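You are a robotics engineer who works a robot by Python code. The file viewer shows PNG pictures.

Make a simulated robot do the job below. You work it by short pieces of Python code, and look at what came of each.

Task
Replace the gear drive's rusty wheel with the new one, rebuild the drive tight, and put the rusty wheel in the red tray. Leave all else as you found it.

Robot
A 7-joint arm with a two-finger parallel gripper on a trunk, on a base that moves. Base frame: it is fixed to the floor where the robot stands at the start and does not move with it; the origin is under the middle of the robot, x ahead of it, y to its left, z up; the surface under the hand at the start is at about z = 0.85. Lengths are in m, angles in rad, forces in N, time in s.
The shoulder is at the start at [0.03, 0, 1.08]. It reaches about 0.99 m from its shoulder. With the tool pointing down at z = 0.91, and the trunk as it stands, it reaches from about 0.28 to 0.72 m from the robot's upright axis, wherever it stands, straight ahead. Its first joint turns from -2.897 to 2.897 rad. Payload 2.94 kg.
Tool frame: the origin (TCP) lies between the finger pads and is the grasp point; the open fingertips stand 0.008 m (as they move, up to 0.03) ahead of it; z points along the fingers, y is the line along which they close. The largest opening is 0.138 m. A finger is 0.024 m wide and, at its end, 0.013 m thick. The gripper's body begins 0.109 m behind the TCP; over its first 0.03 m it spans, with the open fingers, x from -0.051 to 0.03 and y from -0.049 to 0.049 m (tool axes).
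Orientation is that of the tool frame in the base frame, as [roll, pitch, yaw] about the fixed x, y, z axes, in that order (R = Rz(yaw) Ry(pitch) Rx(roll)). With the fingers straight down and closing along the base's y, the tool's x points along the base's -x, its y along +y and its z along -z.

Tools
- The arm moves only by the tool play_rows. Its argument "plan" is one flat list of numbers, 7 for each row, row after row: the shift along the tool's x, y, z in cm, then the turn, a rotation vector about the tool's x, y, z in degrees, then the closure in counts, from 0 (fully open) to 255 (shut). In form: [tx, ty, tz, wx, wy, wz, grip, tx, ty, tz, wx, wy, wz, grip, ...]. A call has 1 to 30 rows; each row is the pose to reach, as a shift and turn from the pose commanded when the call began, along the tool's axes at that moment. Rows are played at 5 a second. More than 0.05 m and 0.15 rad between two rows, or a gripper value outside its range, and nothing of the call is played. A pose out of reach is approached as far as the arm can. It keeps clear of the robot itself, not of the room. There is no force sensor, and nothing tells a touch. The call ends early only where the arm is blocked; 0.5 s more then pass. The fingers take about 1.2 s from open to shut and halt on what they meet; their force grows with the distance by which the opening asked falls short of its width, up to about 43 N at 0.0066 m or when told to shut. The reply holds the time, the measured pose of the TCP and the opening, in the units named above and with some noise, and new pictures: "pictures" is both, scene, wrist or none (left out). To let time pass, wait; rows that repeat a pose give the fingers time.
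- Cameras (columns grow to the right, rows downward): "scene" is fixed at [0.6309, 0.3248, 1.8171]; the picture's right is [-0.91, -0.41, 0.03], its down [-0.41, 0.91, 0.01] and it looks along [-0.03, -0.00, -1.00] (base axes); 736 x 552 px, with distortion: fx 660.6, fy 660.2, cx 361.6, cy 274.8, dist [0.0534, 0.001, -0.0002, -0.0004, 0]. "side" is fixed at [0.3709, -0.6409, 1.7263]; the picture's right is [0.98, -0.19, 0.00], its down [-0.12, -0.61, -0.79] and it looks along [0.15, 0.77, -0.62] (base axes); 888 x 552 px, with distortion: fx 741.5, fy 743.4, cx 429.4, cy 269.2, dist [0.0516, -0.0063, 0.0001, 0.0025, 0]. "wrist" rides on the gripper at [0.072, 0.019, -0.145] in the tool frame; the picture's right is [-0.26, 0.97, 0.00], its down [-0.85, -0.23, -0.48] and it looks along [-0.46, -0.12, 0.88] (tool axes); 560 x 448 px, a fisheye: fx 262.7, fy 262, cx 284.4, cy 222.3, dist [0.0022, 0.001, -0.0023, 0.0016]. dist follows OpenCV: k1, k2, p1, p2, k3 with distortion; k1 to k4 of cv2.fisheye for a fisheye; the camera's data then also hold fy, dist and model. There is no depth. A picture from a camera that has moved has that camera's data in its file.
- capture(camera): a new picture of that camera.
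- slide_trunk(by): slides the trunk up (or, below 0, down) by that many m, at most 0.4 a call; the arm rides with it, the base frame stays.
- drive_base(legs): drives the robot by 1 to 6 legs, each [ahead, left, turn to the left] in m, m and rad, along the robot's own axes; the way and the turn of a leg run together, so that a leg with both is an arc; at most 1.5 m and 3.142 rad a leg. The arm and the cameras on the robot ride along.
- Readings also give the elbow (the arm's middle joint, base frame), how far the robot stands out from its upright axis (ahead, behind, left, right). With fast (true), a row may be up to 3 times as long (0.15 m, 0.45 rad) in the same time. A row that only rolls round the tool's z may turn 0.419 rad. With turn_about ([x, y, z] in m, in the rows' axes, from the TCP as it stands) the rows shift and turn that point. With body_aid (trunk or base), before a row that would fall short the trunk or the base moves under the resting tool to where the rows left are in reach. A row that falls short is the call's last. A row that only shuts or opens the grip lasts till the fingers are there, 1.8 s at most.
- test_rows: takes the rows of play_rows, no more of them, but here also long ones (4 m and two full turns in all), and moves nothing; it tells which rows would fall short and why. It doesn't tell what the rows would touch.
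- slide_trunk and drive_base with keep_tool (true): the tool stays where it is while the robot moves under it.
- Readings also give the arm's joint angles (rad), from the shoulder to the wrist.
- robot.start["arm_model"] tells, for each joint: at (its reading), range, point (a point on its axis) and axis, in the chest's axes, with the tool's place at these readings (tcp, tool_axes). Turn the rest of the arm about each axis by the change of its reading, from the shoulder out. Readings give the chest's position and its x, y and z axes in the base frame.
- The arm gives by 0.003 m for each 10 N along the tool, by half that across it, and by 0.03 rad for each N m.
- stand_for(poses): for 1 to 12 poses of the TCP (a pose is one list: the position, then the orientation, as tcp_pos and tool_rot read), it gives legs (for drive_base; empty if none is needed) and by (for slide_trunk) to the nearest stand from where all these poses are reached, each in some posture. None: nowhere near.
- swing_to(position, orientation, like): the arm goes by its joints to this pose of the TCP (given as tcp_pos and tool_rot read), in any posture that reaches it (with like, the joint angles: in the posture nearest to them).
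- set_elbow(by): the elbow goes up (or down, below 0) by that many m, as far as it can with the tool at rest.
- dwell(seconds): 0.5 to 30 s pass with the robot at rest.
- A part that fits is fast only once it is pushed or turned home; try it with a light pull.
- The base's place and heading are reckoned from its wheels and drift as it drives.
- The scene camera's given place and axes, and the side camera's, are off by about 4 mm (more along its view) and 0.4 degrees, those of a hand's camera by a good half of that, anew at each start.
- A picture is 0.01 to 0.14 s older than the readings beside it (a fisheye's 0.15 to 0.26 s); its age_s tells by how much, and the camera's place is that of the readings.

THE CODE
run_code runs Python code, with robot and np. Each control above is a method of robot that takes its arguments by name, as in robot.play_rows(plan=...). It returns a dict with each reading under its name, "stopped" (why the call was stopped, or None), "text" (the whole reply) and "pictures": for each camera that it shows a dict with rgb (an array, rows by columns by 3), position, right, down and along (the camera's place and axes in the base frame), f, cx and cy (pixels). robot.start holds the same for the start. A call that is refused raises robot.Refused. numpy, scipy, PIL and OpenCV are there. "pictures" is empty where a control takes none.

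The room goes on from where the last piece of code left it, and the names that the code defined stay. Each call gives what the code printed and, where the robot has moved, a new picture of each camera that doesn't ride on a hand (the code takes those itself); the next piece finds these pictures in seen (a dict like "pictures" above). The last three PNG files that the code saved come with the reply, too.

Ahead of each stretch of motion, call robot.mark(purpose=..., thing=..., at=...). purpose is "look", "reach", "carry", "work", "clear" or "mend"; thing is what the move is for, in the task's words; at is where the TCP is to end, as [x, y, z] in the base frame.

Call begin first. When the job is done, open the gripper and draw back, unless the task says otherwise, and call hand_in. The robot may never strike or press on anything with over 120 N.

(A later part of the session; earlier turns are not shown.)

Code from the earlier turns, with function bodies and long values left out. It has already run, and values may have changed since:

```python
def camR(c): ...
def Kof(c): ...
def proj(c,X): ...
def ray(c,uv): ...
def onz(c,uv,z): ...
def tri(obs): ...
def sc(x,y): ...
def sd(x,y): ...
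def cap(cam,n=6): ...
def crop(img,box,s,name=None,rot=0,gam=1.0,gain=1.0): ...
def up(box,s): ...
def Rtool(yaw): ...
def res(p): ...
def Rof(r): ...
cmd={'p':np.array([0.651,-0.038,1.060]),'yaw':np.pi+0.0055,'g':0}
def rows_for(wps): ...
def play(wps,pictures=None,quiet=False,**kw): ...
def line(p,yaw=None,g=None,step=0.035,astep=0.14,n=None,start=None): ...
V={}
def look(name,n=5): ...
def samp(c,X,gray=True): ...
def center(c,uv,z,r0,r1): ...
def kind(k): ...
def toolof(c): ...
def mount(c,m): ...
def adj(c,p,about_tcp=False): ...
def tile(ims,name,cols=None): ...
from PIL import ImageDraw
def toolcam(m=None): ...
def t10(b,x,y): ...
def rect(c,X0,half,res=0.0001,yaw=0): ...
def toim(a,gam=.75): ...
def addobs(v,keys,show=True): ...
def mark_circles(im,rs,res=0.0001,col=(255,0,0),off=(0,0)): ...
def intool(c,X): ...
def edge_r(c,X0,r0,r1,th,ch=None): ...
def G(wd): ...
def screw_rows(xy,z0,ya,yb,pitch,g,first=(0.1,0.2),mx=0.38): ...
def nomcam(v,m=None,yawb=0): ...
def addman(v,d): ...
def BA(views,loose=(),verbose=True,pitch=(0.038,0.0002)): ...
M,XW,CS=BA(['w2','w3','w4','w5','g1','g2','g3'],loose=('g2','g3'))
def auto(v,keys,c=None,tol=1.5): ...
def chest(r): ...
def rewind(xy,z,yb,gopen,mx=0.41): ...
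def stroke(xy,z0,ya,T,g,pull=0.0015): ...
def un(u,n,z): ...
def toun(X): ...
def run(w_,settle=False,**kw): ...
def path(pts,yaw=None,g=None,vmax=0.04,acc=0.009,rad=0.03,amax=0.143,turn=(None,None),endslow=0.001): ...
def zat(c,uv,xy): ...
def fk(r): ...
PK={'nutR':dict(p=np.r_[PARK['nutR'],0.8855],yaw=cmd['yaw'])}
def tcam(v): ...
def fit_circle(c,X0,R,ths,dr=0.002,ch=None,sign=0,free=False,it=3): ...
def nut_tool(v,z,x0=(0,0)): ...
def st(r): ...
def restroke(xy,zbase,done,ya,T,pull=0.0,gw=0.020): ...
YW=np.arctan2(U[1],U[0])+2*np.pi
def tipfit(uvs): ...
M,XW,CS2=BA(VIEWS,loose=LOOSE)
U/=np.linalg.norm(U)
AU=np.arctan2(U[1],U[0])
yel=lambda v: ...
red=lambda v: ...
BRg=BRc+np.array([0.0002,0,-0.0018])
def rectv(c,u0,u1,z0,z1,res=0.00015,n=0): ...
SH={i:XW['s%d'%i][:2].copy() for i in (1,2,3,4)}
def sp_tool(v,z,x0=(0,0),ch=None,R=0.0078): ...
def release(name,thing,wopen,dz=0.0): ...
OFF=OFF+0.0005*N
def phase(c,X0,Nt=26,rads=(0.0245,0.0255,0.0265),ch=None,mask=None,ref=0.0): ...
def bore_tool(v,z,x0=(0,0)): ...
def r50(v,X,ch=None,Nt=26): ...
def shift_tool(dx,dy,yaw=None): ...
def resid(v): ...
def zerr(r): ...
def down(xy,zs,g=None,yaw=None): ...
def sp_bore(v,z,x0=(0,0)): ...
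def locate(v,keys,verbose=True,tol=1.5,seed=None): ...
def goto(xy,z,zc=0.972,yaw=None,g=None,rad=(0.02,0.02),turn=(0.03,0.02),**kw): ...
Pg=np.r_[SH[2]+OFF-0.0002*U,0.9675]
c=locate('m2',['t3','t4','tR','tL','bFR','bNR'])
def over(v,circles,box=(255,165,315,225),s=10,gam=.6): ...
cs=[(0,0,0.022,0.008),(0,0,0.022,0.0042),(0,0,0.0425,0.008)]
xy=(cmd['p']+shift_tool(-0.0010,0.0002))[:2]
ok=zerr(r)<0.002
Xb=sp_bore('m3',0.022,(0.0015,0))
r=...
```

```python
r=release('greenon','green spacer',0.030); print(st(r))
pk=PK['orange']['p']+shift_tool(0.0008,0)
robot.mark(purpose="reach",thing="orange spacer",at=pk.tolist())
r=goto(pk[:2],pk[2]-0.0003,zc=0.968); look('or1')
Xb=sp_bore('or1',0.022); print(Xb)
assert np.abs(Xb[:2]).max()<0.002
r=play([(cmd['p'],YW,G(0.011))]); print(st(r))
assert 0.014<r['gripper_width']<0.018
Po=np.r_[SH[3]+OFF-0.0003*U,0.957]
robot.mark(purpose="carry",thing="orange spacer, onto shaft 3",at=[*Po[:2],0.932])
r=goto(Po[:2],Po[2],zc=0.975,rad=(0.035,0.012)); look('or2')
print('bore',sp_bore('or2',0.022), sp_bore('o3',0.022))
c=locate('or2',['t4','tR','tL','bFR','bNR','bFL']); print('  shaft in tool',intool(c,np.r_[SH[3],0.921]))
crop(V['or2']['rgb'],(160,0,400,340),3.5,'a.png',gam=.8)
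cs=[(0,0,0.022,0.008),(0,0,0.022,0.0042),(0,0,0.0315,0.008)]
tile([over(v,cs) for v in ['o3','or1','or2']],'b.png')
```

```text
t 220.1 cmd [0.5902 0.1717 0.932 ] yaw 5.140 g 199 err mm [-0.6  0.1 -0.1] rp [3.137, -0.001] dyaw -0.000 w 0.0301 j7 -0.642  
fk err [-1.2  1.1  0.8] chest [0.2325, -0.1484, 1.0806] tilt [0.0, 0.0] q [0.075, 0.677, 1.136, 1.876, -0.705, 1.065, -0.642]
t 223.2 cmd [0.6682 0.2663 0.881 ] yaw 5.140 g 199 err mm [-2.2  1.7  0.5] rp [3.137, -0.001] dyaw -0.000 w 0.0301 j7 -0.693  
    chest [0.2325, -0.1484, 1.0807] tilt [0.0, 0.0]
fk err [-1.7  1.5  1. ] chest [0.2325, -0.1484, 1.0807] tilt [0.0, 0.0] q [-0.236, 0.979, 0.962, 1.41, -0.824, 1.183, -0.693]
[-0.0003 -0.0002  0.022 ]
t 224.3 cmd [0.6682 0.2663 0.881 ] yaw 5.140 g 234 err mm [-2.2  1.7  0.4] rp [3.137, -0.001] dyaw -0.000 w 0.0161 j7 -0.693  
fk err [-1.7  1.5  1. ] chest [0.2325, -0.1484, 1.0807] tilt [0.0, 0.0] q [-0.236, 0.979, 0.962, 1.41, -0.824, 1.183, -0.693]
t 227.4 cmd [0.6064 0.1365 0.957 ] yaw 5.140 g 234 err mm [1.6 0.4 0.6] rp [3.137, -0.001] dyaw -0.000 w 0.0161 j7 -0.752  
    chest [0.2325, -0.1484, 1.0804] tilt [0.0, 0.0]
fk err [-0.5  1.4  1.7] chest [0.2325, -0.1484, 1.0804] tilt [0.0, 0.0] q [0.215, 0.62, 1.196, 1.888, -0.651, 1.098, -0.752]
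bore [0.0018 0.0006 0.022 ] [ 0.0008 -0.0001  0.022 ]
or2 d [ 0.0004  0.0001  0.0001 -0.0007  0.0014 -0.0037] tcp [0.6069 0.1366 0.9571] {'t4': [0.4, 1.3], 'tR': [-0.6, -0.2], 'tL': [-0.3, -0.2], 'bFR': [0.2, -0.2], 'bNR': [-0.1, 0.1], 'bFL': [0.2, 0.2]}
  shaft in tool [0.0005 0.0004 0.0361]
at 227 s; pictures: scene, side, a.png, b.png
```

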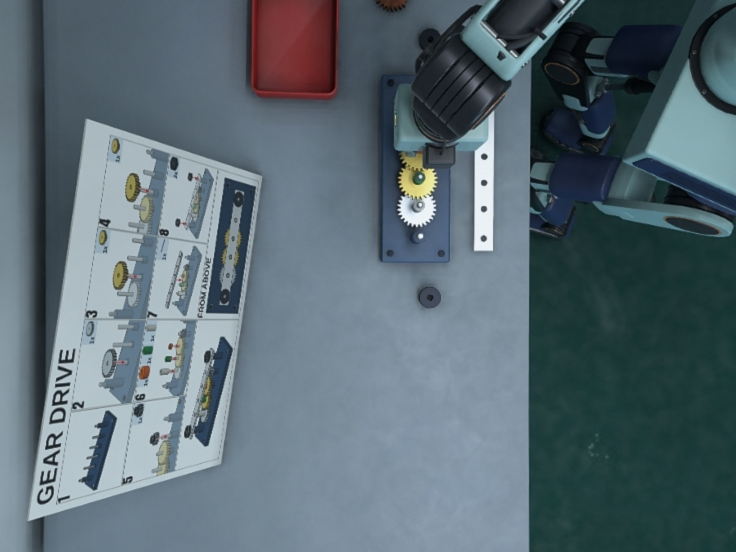

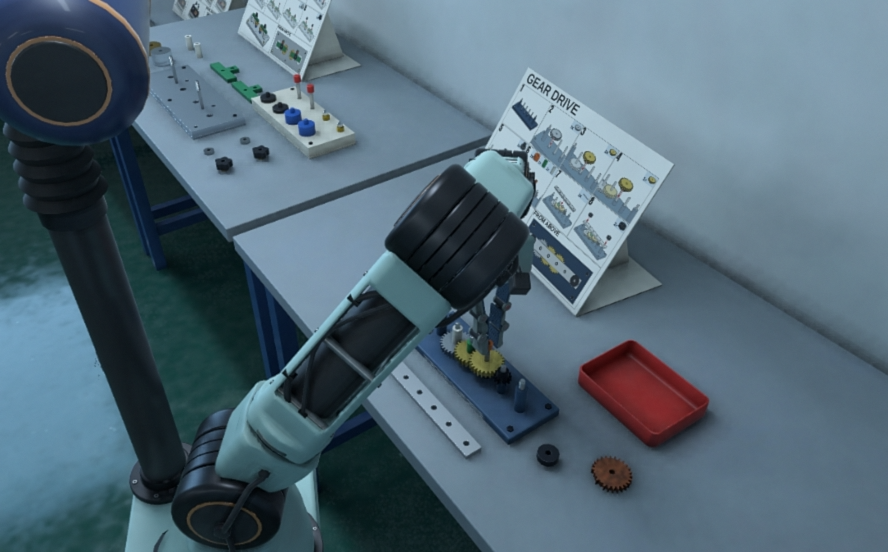

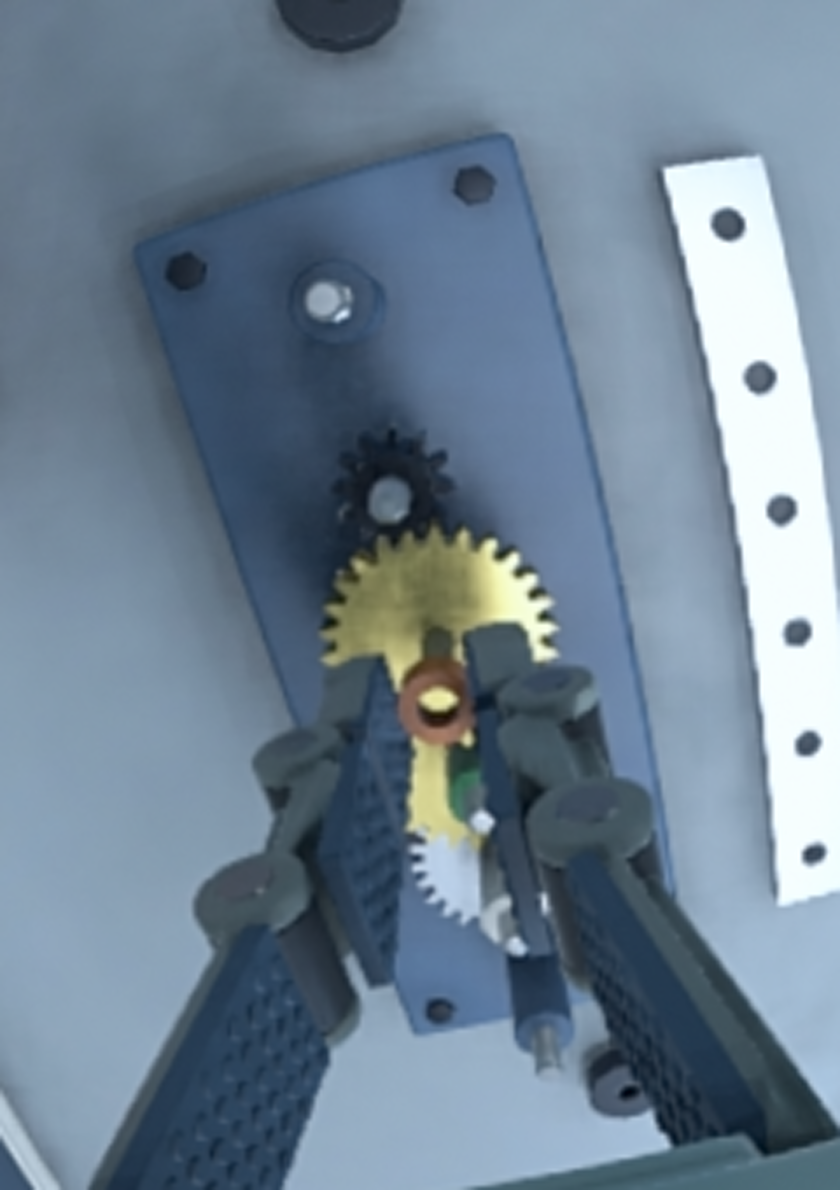

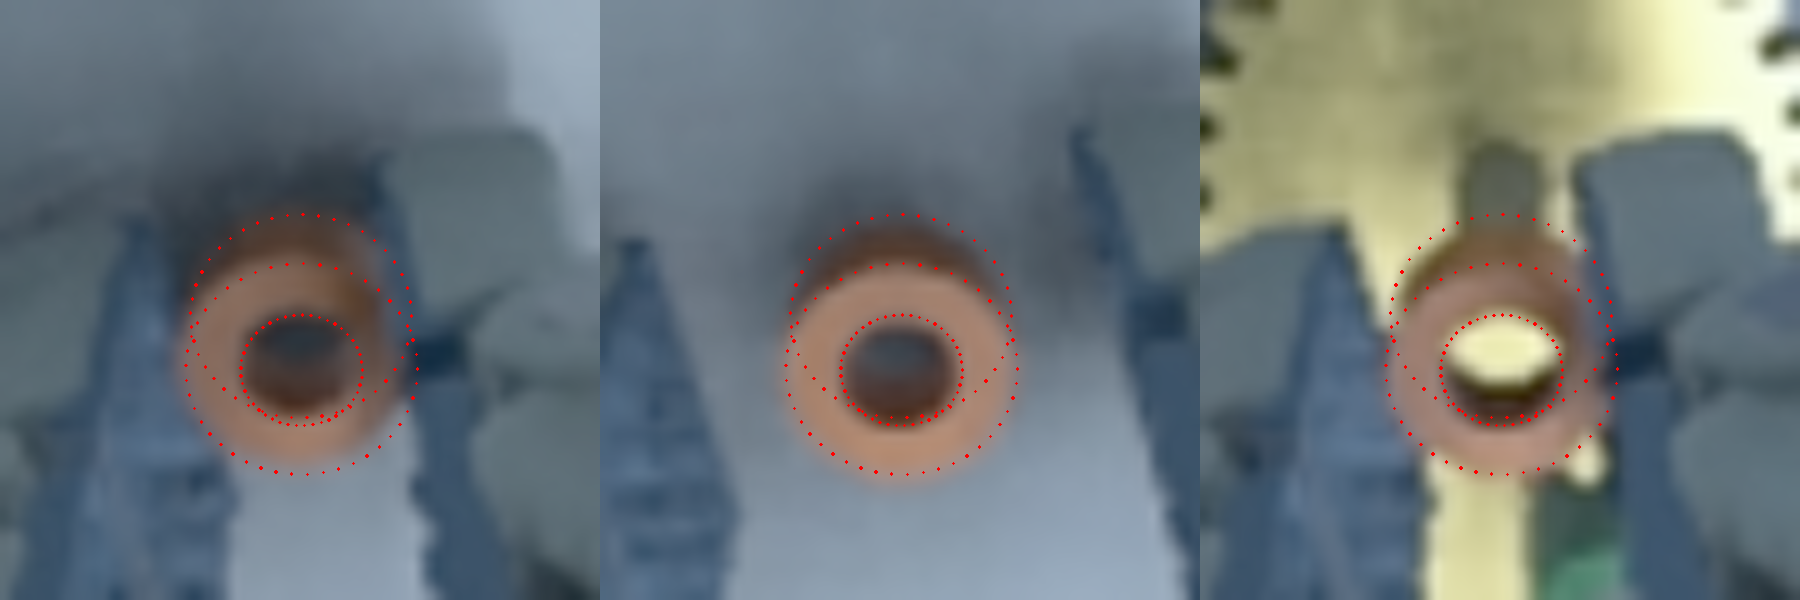

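```python
xy=(cmd['p']+shift_tool(0.0007,0.0004))[:2]
r=down(xy,[0.9555,0.9535,0.951,0.9475]); look('or3',3)
if zerr(r)<0.0022:
    r=down(xy,[0.943,0.937,0.933,0.9315]); look('or4',3)
tile([over(v,cs) for v in ['or3','or4','o2']],'b.png')
```

```text
t 228.7 cmd [0.6063 0.1357 0.9475] yaw 5.140 g 234 err mm [-0.5  0.3 -1.3] rp [3.137, -0.001] dyaw -0.000 w 0.0161 j7 -0.742  
fk err [-0.6  1.2 -0.1] chest [0.2324, -0.1485, 1.0804] tilt [-0.0001, 0.0] q [0.202, 0.632, 1.175, 1.902, -0.668, 1.075, -0.742] zerr -0.7
t 229.7 cmd [0.6063 0.1357 0.9315] yaw 5.140 g 234 err mm [0.6 0.1 0.2] rp [3.137, -0.001] dyaw -0.000 w 0.0161 j7 -0.726  
fk err [-0.6  0.5  0.8] chest [0.2324, -0.1486, 1.0805] tilt [-0.0001, -0.0001] q [0.185, 0.651, 1.147, 1.918, -0.691, 1.044, -0.726] zerr 0.5
at 230 s; pictures: scene, side, b.png
```

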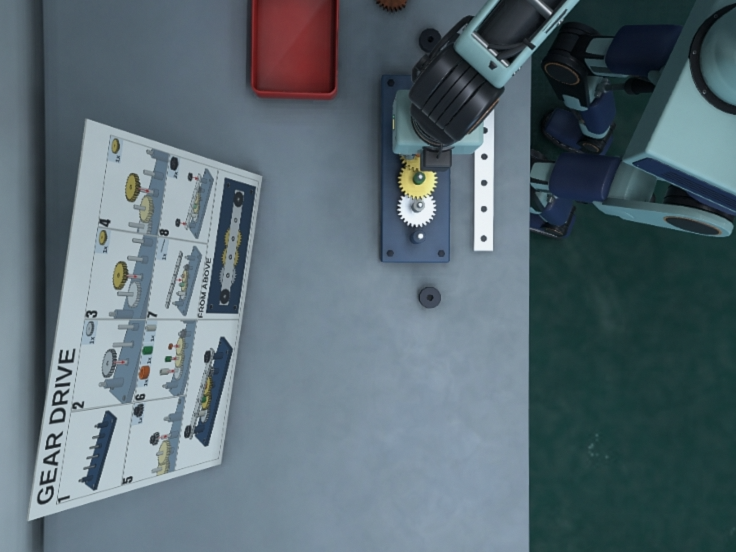

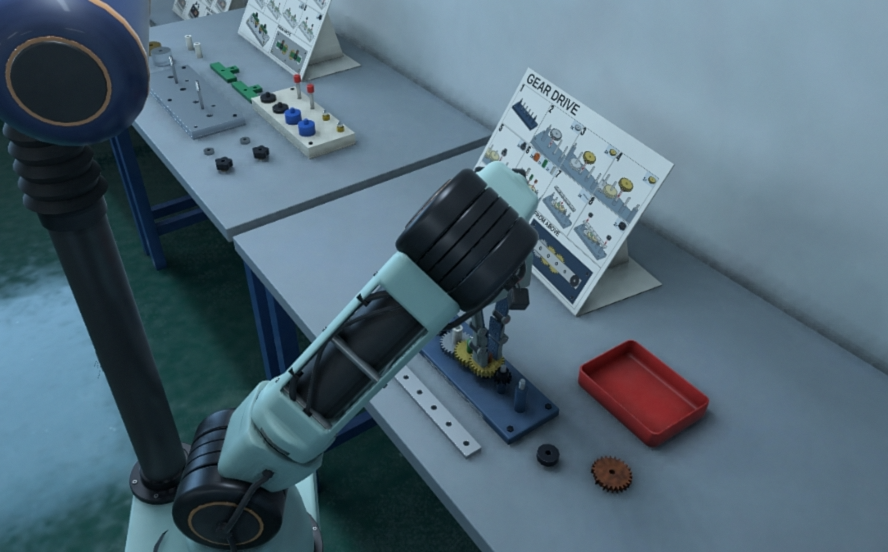

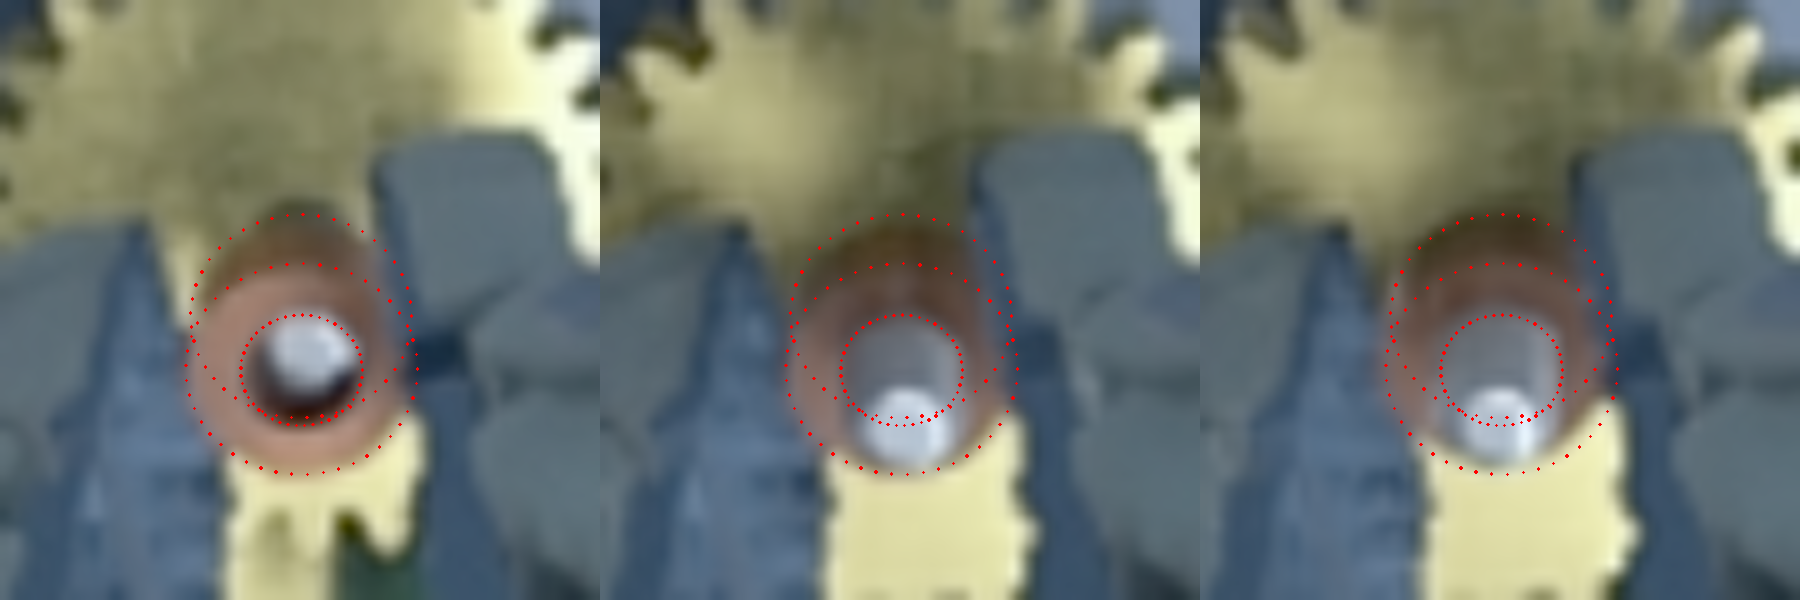

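```python
from PIL import Image
def sv(a,name): Image.fromarray(np.clip(a,0,255).astype(np.uint8)).save(name)
a=np.concatenate([np.concatenate([V['b2']['rgb'],V['b3']['rgb']],1),np.concatenate([V['b4']['rgb'],V['b5']['rgb']],1)],0)
sv(a,'bviews.png')
sc=cap('scene',4); sd=cap('side',4)
sv(sc['rgb'],'sc.png'); sv(sd['rgb'],'sd.png')
```

```text
at 230 s; pictures: bviews.png, sc.png, sd.png
```

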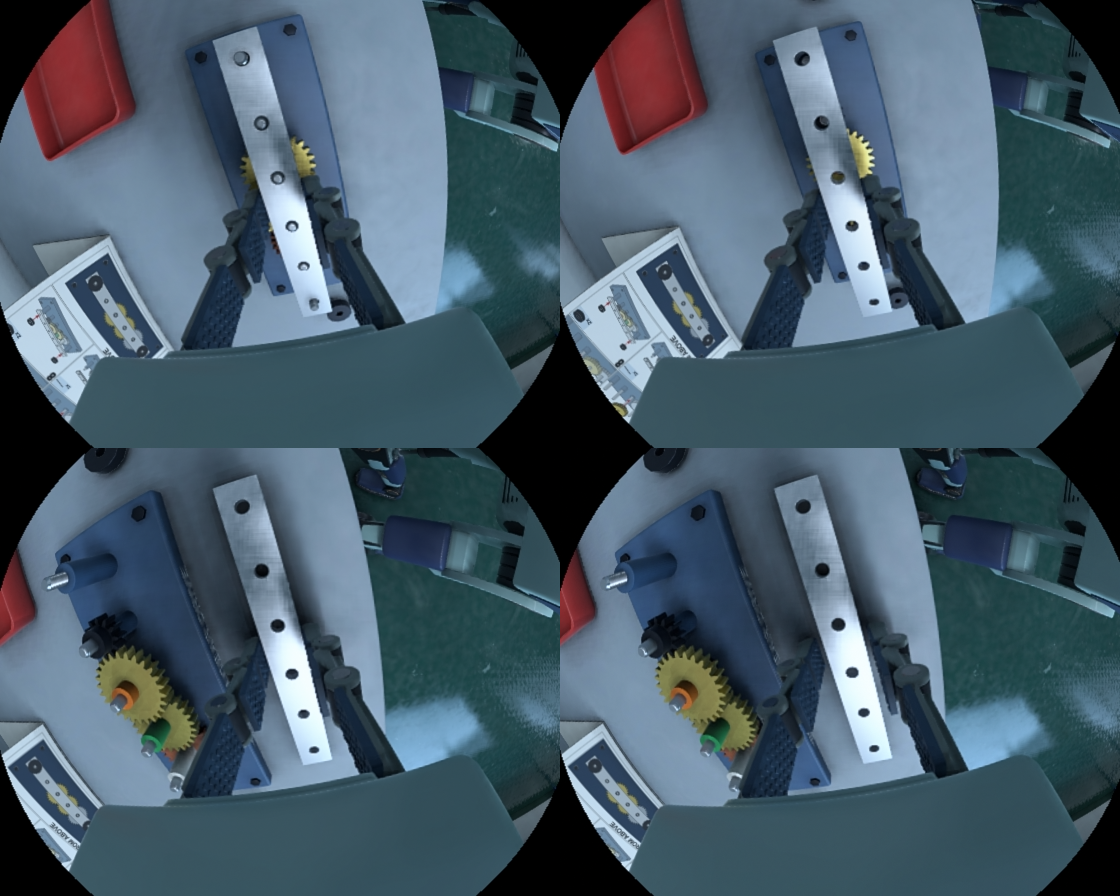

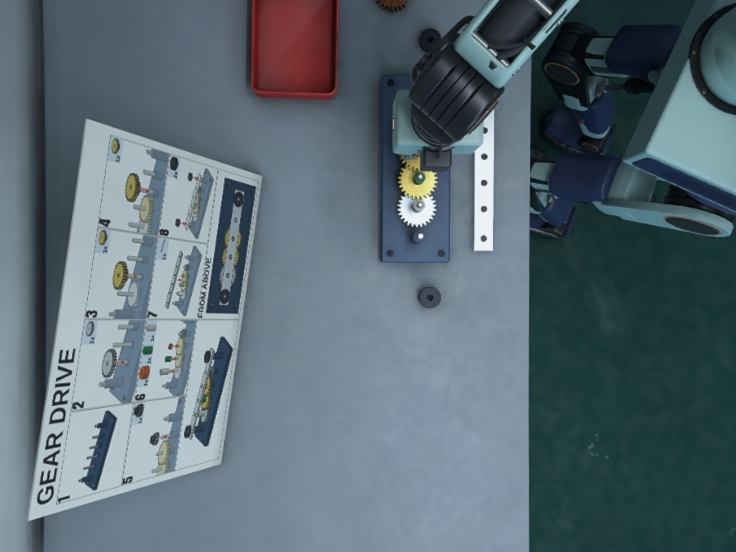

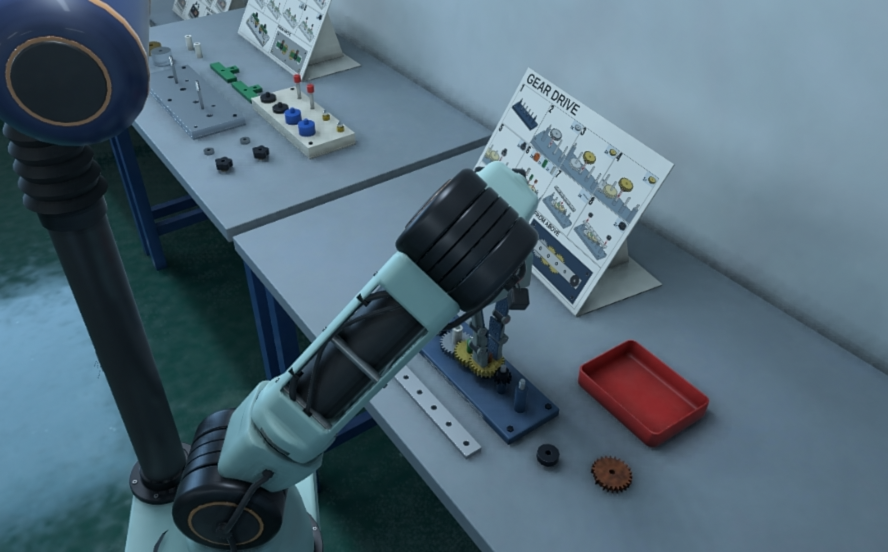

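```python
release('orangeon','orange spacer',0.030)
pb=PK['bridge']['p'].copy()
robot.mark(purpose="reach",thing="bridge",at=[pb[0],pb[1],0.8799])
goto(pb[:2],0.8799,zc=0.972,g=G(0.046),turn=(0.04,0.05))
look('B1')
tile([crop(V['orangeon_rel']['rgb'],(140,0,420,336),2),crop(V['B1']['rgb'],(140,0,420,336),2),crop(V['b5']['rgb'],(140,0,420,336),2)],'t.png')
```

```text
t 230.3 cmd [0.6063 0.1357 0.9315] yaw 5.140 g 199 err mm [0.6 0.1 0.2] rp [3.137, -0.001] dyaw -0.000 w 0.0302 j7 -0.726  
t 233.2 cmd [0.5077 0.1119 0.8799] yaw 5.140 g 170 err mm [ 0.6  0.8 -1.2] rp [3.139, -0.003] dyaw -0.000 w 0.0457 j7 -0.513  
    chest [0.2323, -0.1486, 1.0803] tilt [-0.0002, -0.0002]
fk err [-0.8  1.1  1. ] chest [0.2323, -0.1486, 1.0803] tilt [-0.0002, -0.0002] q [0.169, 0.541, 1.15, 2.257, -0.724, 0.789, -0.513]
at 233 s; pictures: scene, side, t.png
```

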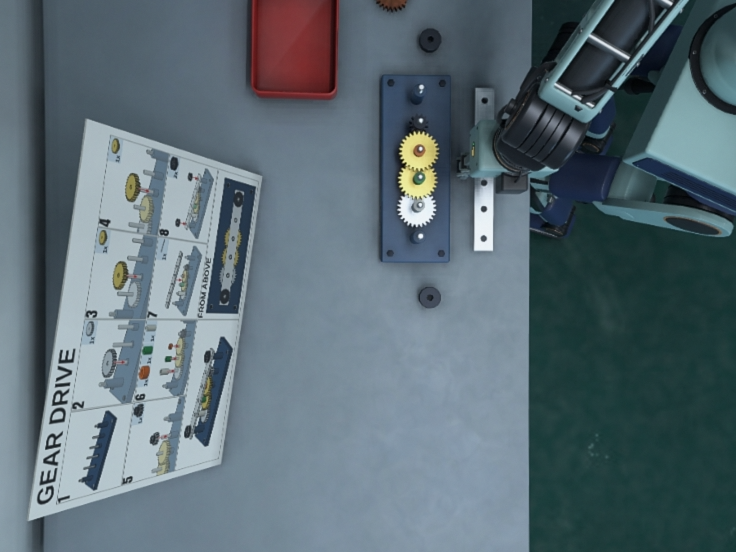

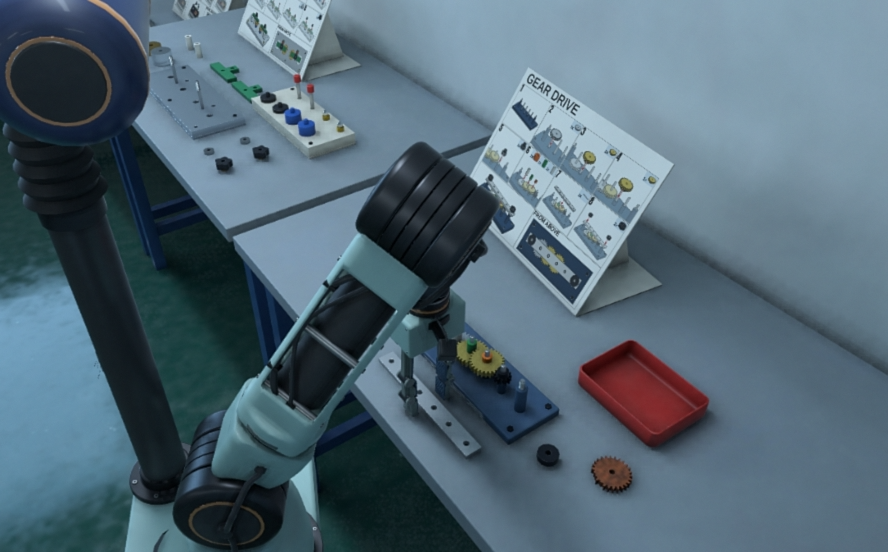

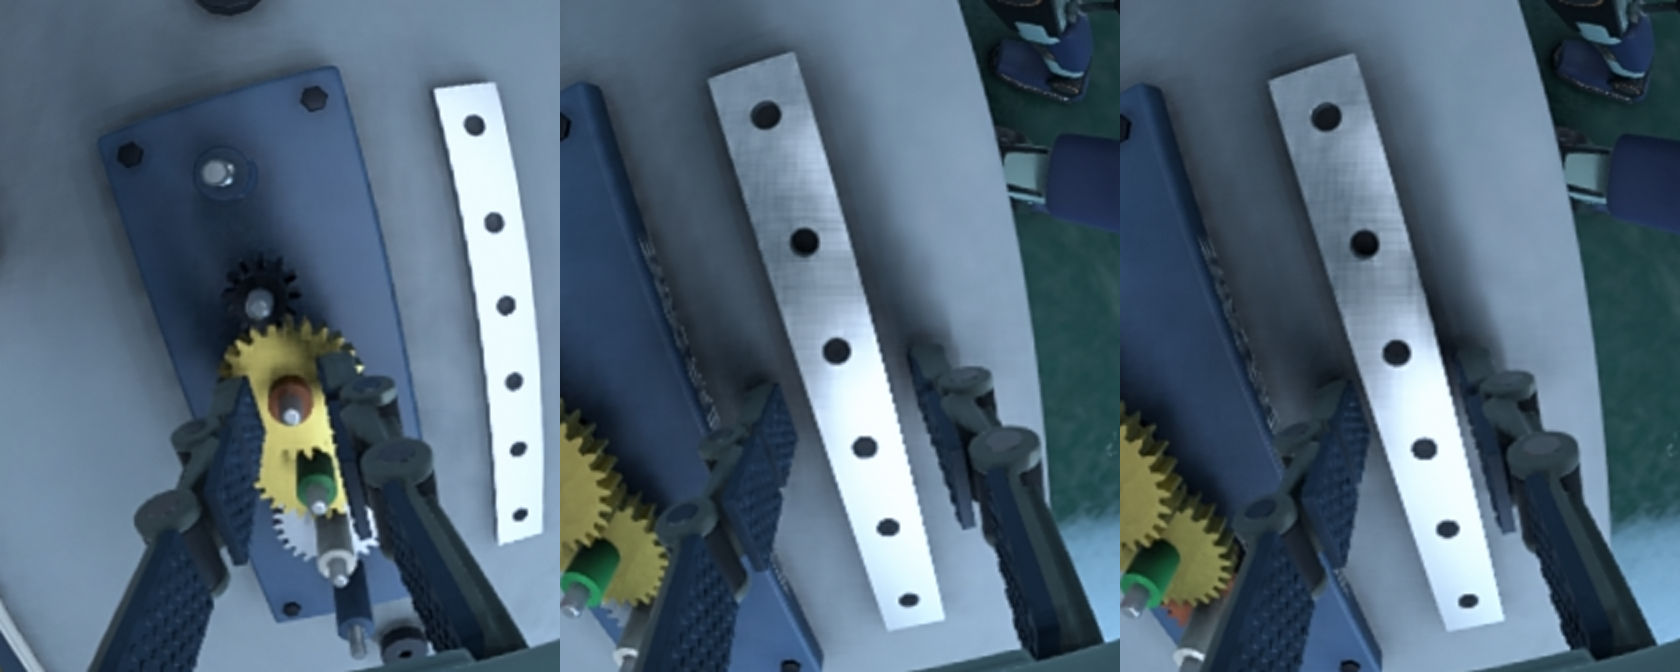

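```python
r=play([(cmd['p'],cmd['yaw'],G(0.018))]); print(st(r))
look('B2')
us=[-0.0997,-0.057,-0.019,0.019,0.057,0.0997]
def holes_tool(v,z):
    c=tcam(v); out=[]
    for x in us:
        uv=proj(c,[x,0,z])[0]; uv,dd=center(c,uv,z,0.002,0.007); out.append(uv)
    return np.array(out)
H={}
for v in ['b3','b4','b5','B1','B2']:
    uv=holes_tool(v,0.022); H[v]=uv
    X=onz(tcam(v),uv,0.022) if True else None
    print(v,np.round(uv,1).tolist()); print('   ',np.round(X[:,:2]*1000,2).tolist())
```

```text
t 234.0 cmd [0.5077 0.1119 0.8799] yaw 5.140 g 221 err mm [ 0.6  0.9 -1.5] rp [3.139, -0.001] dyaw -0.000 w 0.0279 j7 -0.513  
fk err [-0.7  0.8  0.4] chest [0.2324, -0.1485, 1.0803] tilt [-0.0001, -0.0001] q [0.169, 0.541, 1.148, 2.258, -0.724, 0.787, -0.513]
b3 [[313.7, 301.7], [303.3, 265.7], [291.6, 225.7], [277.6, 177.0], [261.1, 122.8], [241.6, 58.3]]
    [[-101.0, -0.16], [-57.82, -0.12], [-19.73, -0.11], [18.55, 0.11], [56.26, -0.09], [99.46, -0.08]]
b4 [[313.6, 301.6], [303.2, 265.6], [291.5, 225.7], [277.2, 177.2], [261.0, 122.6], [241.6, 58.5]]
    [[-100.79, -0.17], [-57.76, -0.15], [-19.72, -0.16], [18.49, -0.18], [56.43, -0.1], [99.31, -0.07]]
b5 [[313.7, 300.2], [303.4, 264.2], [291.7, 224.1], [277.7, 176.0], [261.6, 121.8], [242.7, 58.2]]
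    [[-99.03, 0.22], [-56.35, 0.31], [-18.54, 0.32], [19.21, 0.4], [56.78, 0.42], [99.3, 0.61]]
B1 [[314.0, 299.7], [303.6, 263.4], [292.0, 223.3], [277.7, 175.1], [261.6, 120.8], [242.5, 57.3]]
    [[-98.52, 0.61], [-55.59, 0.69], [-17.92, 0.65], [19.84, 0.58], [57.41, 0.57], [99.92, 0.62]]
B2 [[313.2, 300.0], [302.8, 263.7], [291.0, 223.7], [276.7, 175.3], [260.5, 121.0], [241.5, 57.4]]
    [[-98.69, -0.14], [-55.77, -0.01], [-18.01, -0.11], [19.89, -0.12], [57.47, -0.09], [100.05, 0.02]]
at 234 s; pictures: scene, side
```

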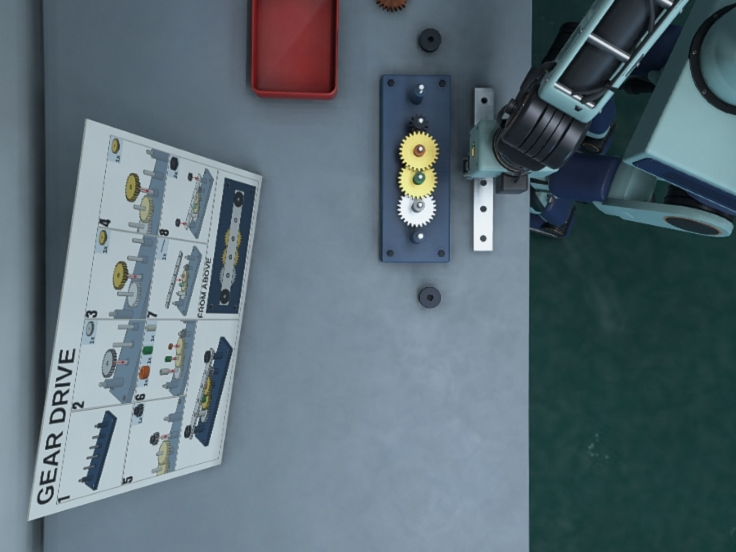

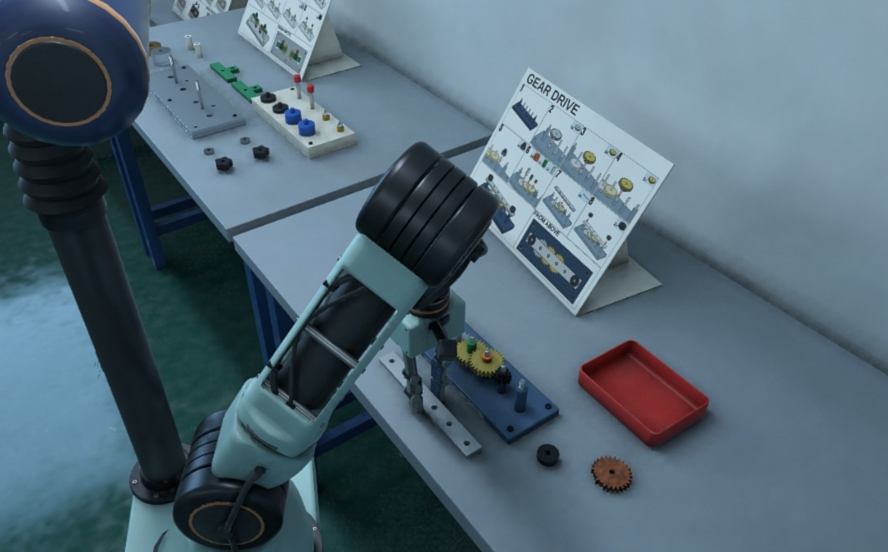

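```python
from scipy.optimize import least_squares
tc=toolcam()
def brfit(uv,usx,free_pitch=True):
    def P(p):
        x,y,z,a,b=p
        return np.array([[x+u*np.cos(a),y+u*np.sin(a),z+(u*b if free_pitch else 0)] for u in usx])
    s=least_squares(lambda p:np.r_[(proj(tc,P(p))-uv).ravel(),p[4]*1.0],[0,0,0.022,0,0],x_scale=1e-3)
    return s.x,np.abs(s.fun).max()
for v in H:
    for fp in (False,True):
        p,e=brfit(H[v],us,fp); print(v,fp,np.round(p*1000,2),round(e,2))
for k in ['tL','t1','t2','t3','t4','tR']: print(k,np.round(np.array(toun(XW[k]))*1000,2))
print(Rtool(YW), toun(BRg))
for k in ['whiteon','greenon','orangeon','w2on','w3on','new']: print(k,np.round(np.array(toun(PK[k]['p']))*1000,2))
```

```text
b3 False [-0.44 -0.   21.39  0.35  0.  ] 0.39
b3 True [-0.44 -0.01 21.43  0.26  0.87] 0.4
b4 False [-0.46 -0.09 21.54  0.54  0.  ] 0.12
b4 True [-0.46 -0.1  21.61  0.38  1.59] 0.12
b5 False [-0.22  0.26 23.09  1.78  0.  ] 0.16
b5 True [-0.22  0.25 23.2   1.54  2.42] 0.2
B1 False [ 0.42  0.5  23.09 -0.3   0.  ] 0.27
B1 True [ 0.42  0.49 23.23 -0.59  2.93] 0.2
B2 False [ 0.5  -0.17 22.81  0.44  0.  ] 0.24
B2 True [ 0.51 -0.18 22.95  0.1   3.26] 0.22
tL [-98.92   0.05 926.  ]
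t1 [-56.58  -0.31 920.  ]
t2 [-18.67  -0.29 920.  ]
t3 [ 19.56  -0.09 920.  ]
t4 [ 56.88  -0.31 920.  ]
tR [100.44   0.47 926.  ]
[[ 0.4151 -0.9098 -0.    ]
 [-0.9098 -0.4151 -0.    ]
 [ 0.      0.     -1.    ]] [0.0004 0.0004 0.9392]
whiteon [-56.32  -0.27 923.8 ]
greenon [-20.41  -0.15 932.  ]
orangeon [ 19.12  -0.35 931.5 ]
w2on [-20.01   0.25 905.5 ]
w3on [ 18.72  -0.45 917.5 ]
new [-58.17  -0.27 899.7 ]
at 234 s; pictures: none, as the robot has not moved
```

```python
xyB=un(-0.0003,0.0002,0)[:2]
robot.mark(purpose="carry",thing="bridge",at=[xyB[0],xyB[1],0.9405])
goto(xyB,0.9605,zc=0.977)
look('B3')
c=locate('B3',['bNR','bFR','bFL'])
c3=locate('b3',['bNR','bFR','bFL'])
c2=locate('b2',['bNR','bFR','bFL'])
H['B3']=holes_tool('B3',0.0228); print(np.round(brfit(H['B3'],us)[0]*1000,2))
tile([crop(V['B3']['rgb'],(170,0,380,336),3,gam=.8),crop(V['b3']['rgb'],(170,0,380,336),3,gam=.8)],'t.png')
```

```text
t 236.9 cmd [0.5988 0.1536 0.9605] yaw 5.140 g 221 err mm [ 0.2 -0.1 -0.6] rp [3.139, -0.003] dyaw -0.000 w 0.0279 j7 -0.723  
    chest [0.2325, -0.1484, 1.0809] tilt [0.0001, 0.0001]
fk err [-1.4  0.5  0.6] chest [0.2325, -0.1484, 1.0809] tilt [0.0001, 0.0001] q [0.157, 0.618, 1.178, 1.869, -0.642, 1.105, -0.723]
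B3 d [ 0.     -0.0007 -0.0004  0.      0.     -0.0025] tcp [0.5988 0.1528 0.9601] {'bNR': [-0.0, 0.1], 'bFR': [0.0, -0.1], 'bFL': [0.0, 0.0]}
b3 d [ 0.0007 -0.0002 -0.0011  0.0002 -0.     -0.0018] tcp [0.6    0.1529 0.9621] {'bNR': [-0.1, 0.0], 'bFR': [0.1, -0.1], 'bFL': [-0.0, -0.0]}
b2 d [-0.0006 -0.0006  0.0002  0.0008  0.0002 -0.0013] tcp [0.5987 0.1524 0.9394] {'bNR': [-0.1, 0.1], 'bFR': [0.1, -0.2], 'bFL': [0.0, 0.1]}
[ 0.57 -0.05 22.7   0.    2.53]
at 237 s; pictures: scene, side, t.png
```

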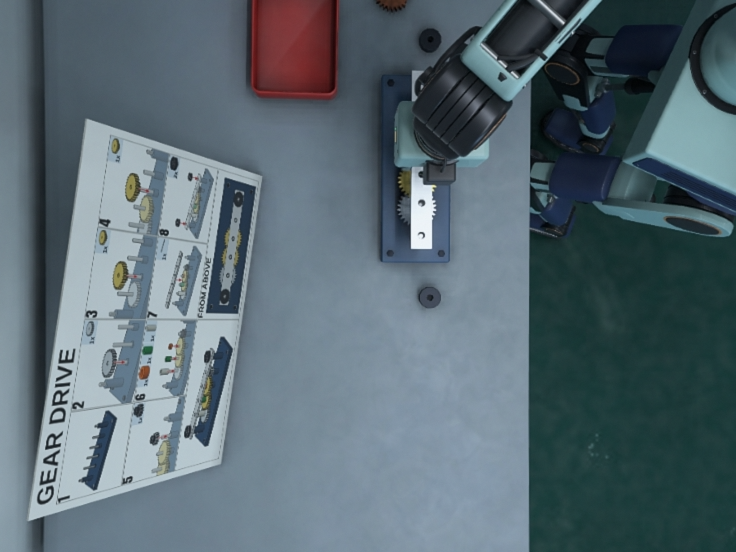

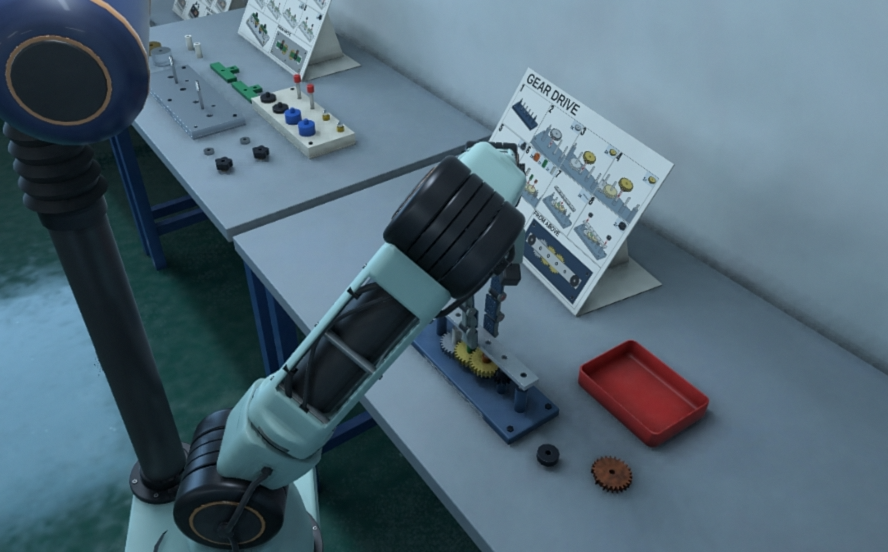

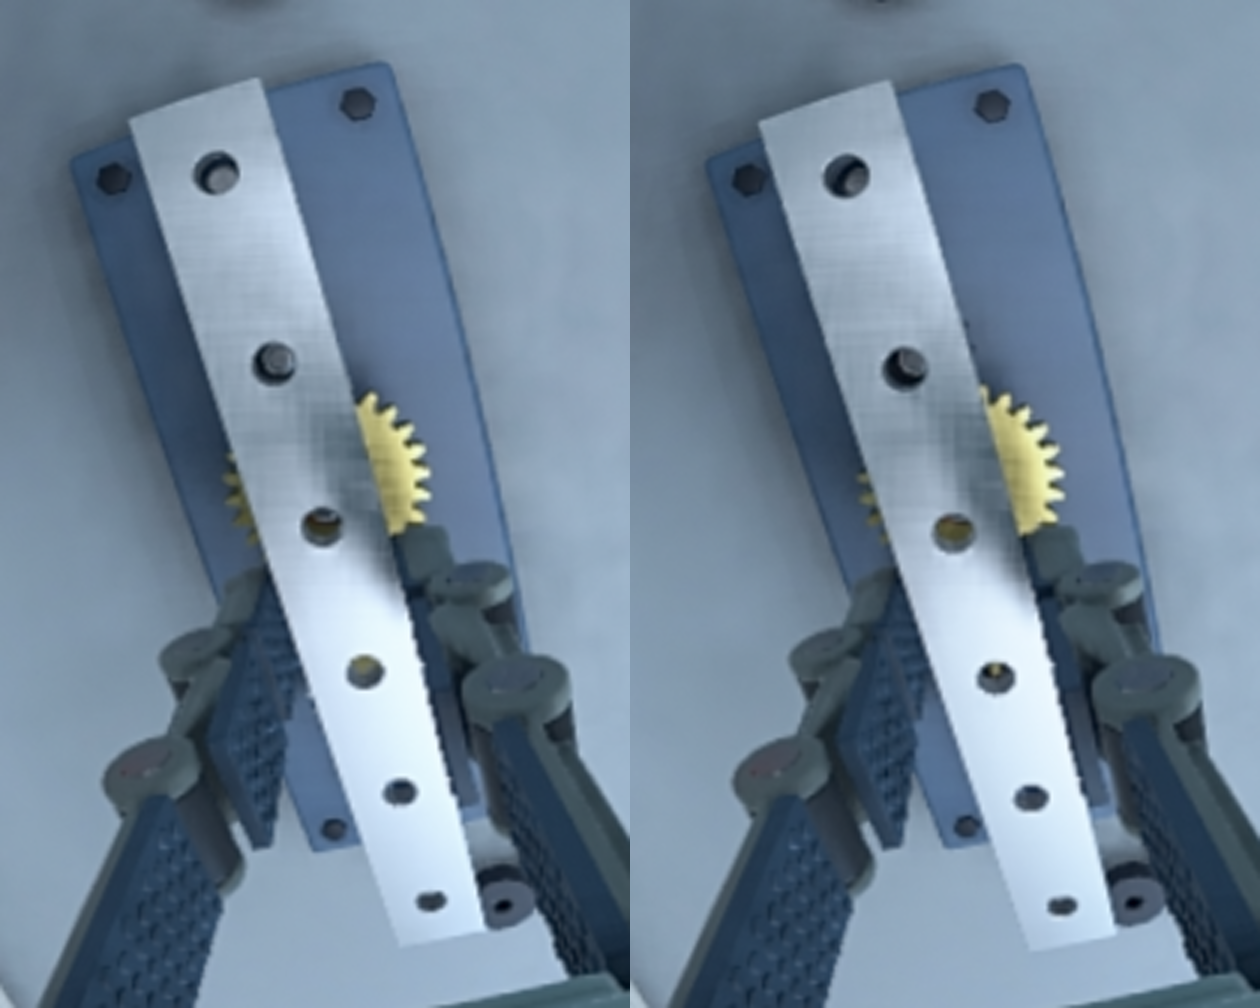

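```python
for v,hv in (('B3',brfit(H['B3'],us)[0]),('b3',brfit(H['b3'],us)[0]),('b2',brfit(H['b3'],us)[0])):
    c=CS[v]
    print(v,[np.round((intool(c,XW[k])[:2]-np.array([hv[0]+u,hv[1]+u*hv[3]]))*1000,2).tolist() for k,u in zip(['tL','t1','t2','t3','t4','tR'],us)])
ims=[]
for v in ['B3','b3']:
    c=CS[v]; hv=brfit(H[v],us)[0]
    for k,u in (('tR',us[5]),('t4',us[4])):
        zt=intool(c,XW[k])[2]
        im=toim(rect(tcam(v),[hv[0]+u,hv[1],zt],0.008,res=0.00004),gam=.6)
        ims.append(mark_circles(im,[0.003,0.004],res=0.00004))
tile(ims,'t.png',cols=2)
```

```text
B3 [[-0.16, -0.02], [-0.53, 0.31], [-0.61, 0.26], [-0.39, 0.04], [-1.06, 0.23], [-0.2, -0.58]]
b3 [[0.38, 0.98], [0.02, 1.33], [-0.07, 1.3], [0.16, 1.09], [-0.52, 1.3], [0.34, 0.51]]
b2 [[0.52, -0.42], [0.16, -0.05], [0.07, -0.06], [0.3, -0.25], [-0.38, -0.02], [0.48, -0.8]]
at 237 s; pictures: t.png
```

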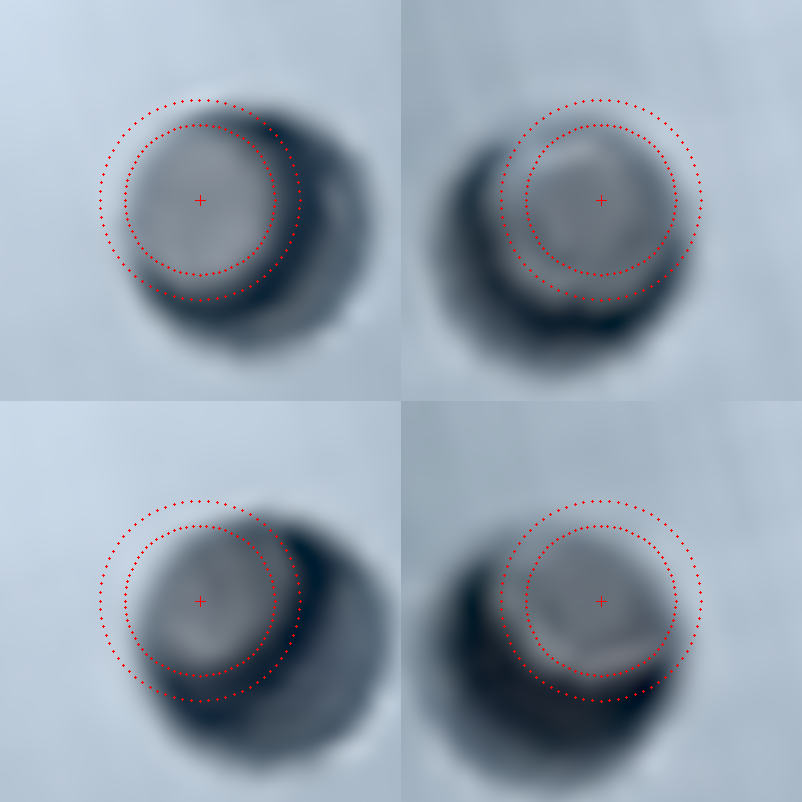

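```python
xyB=xyB+shift_tool(-0.0004,0)[:2]
r=down(xyB,[0.9590,0.9570,0.9550,0.9530,0.9510,0.9492,0.9478,0.9472,0.947,0.947])
look('B4'); c=locate('B4',['bNR','bFR','bFL'])
H['B4']=holes_tool('B4',0.0228); print(np.round(brfit(H['B4'],us)[0]*1000,2))
tile([crop(V['B4']['rgb'],(170,0,380,336),3,gam=.8),crop(V['B3']['rgb'],(170,0,380,336),3,gam=.8)],'t.png')
```

```text
t 239.0 cmd [0.5986 0.1539 0.947 ] yaw 5.140 g 221 err mm [-0.  -0.3  0.1] rp [3.139, -0.003] dyaw -0.000 w 0.0279 j7 -0.709  
fk err [-1.   0.7  0.6] chest [0.2325, -0.1484, 1.0809] tilt [0.0001, 0.0001] q [0.14, 0.635, 1.154, 1.883, -0.663, 1.077, -0.709] zerr 0.3
B4 d [ 0.0006 -0.0004 -0.0003 -0.0001 -0.0002 -0.0026] tcp [0.5993 0.1536 0.9467] {'bNR': [-0.0, 0.1], 'bFR': [-0.0, -0.1], 'bFL': [0.0, -0.0]}
[ 0.58 -0.05 22.39  2.36 -1.13]
at 239 s; pictures: scene, side, t.png
```

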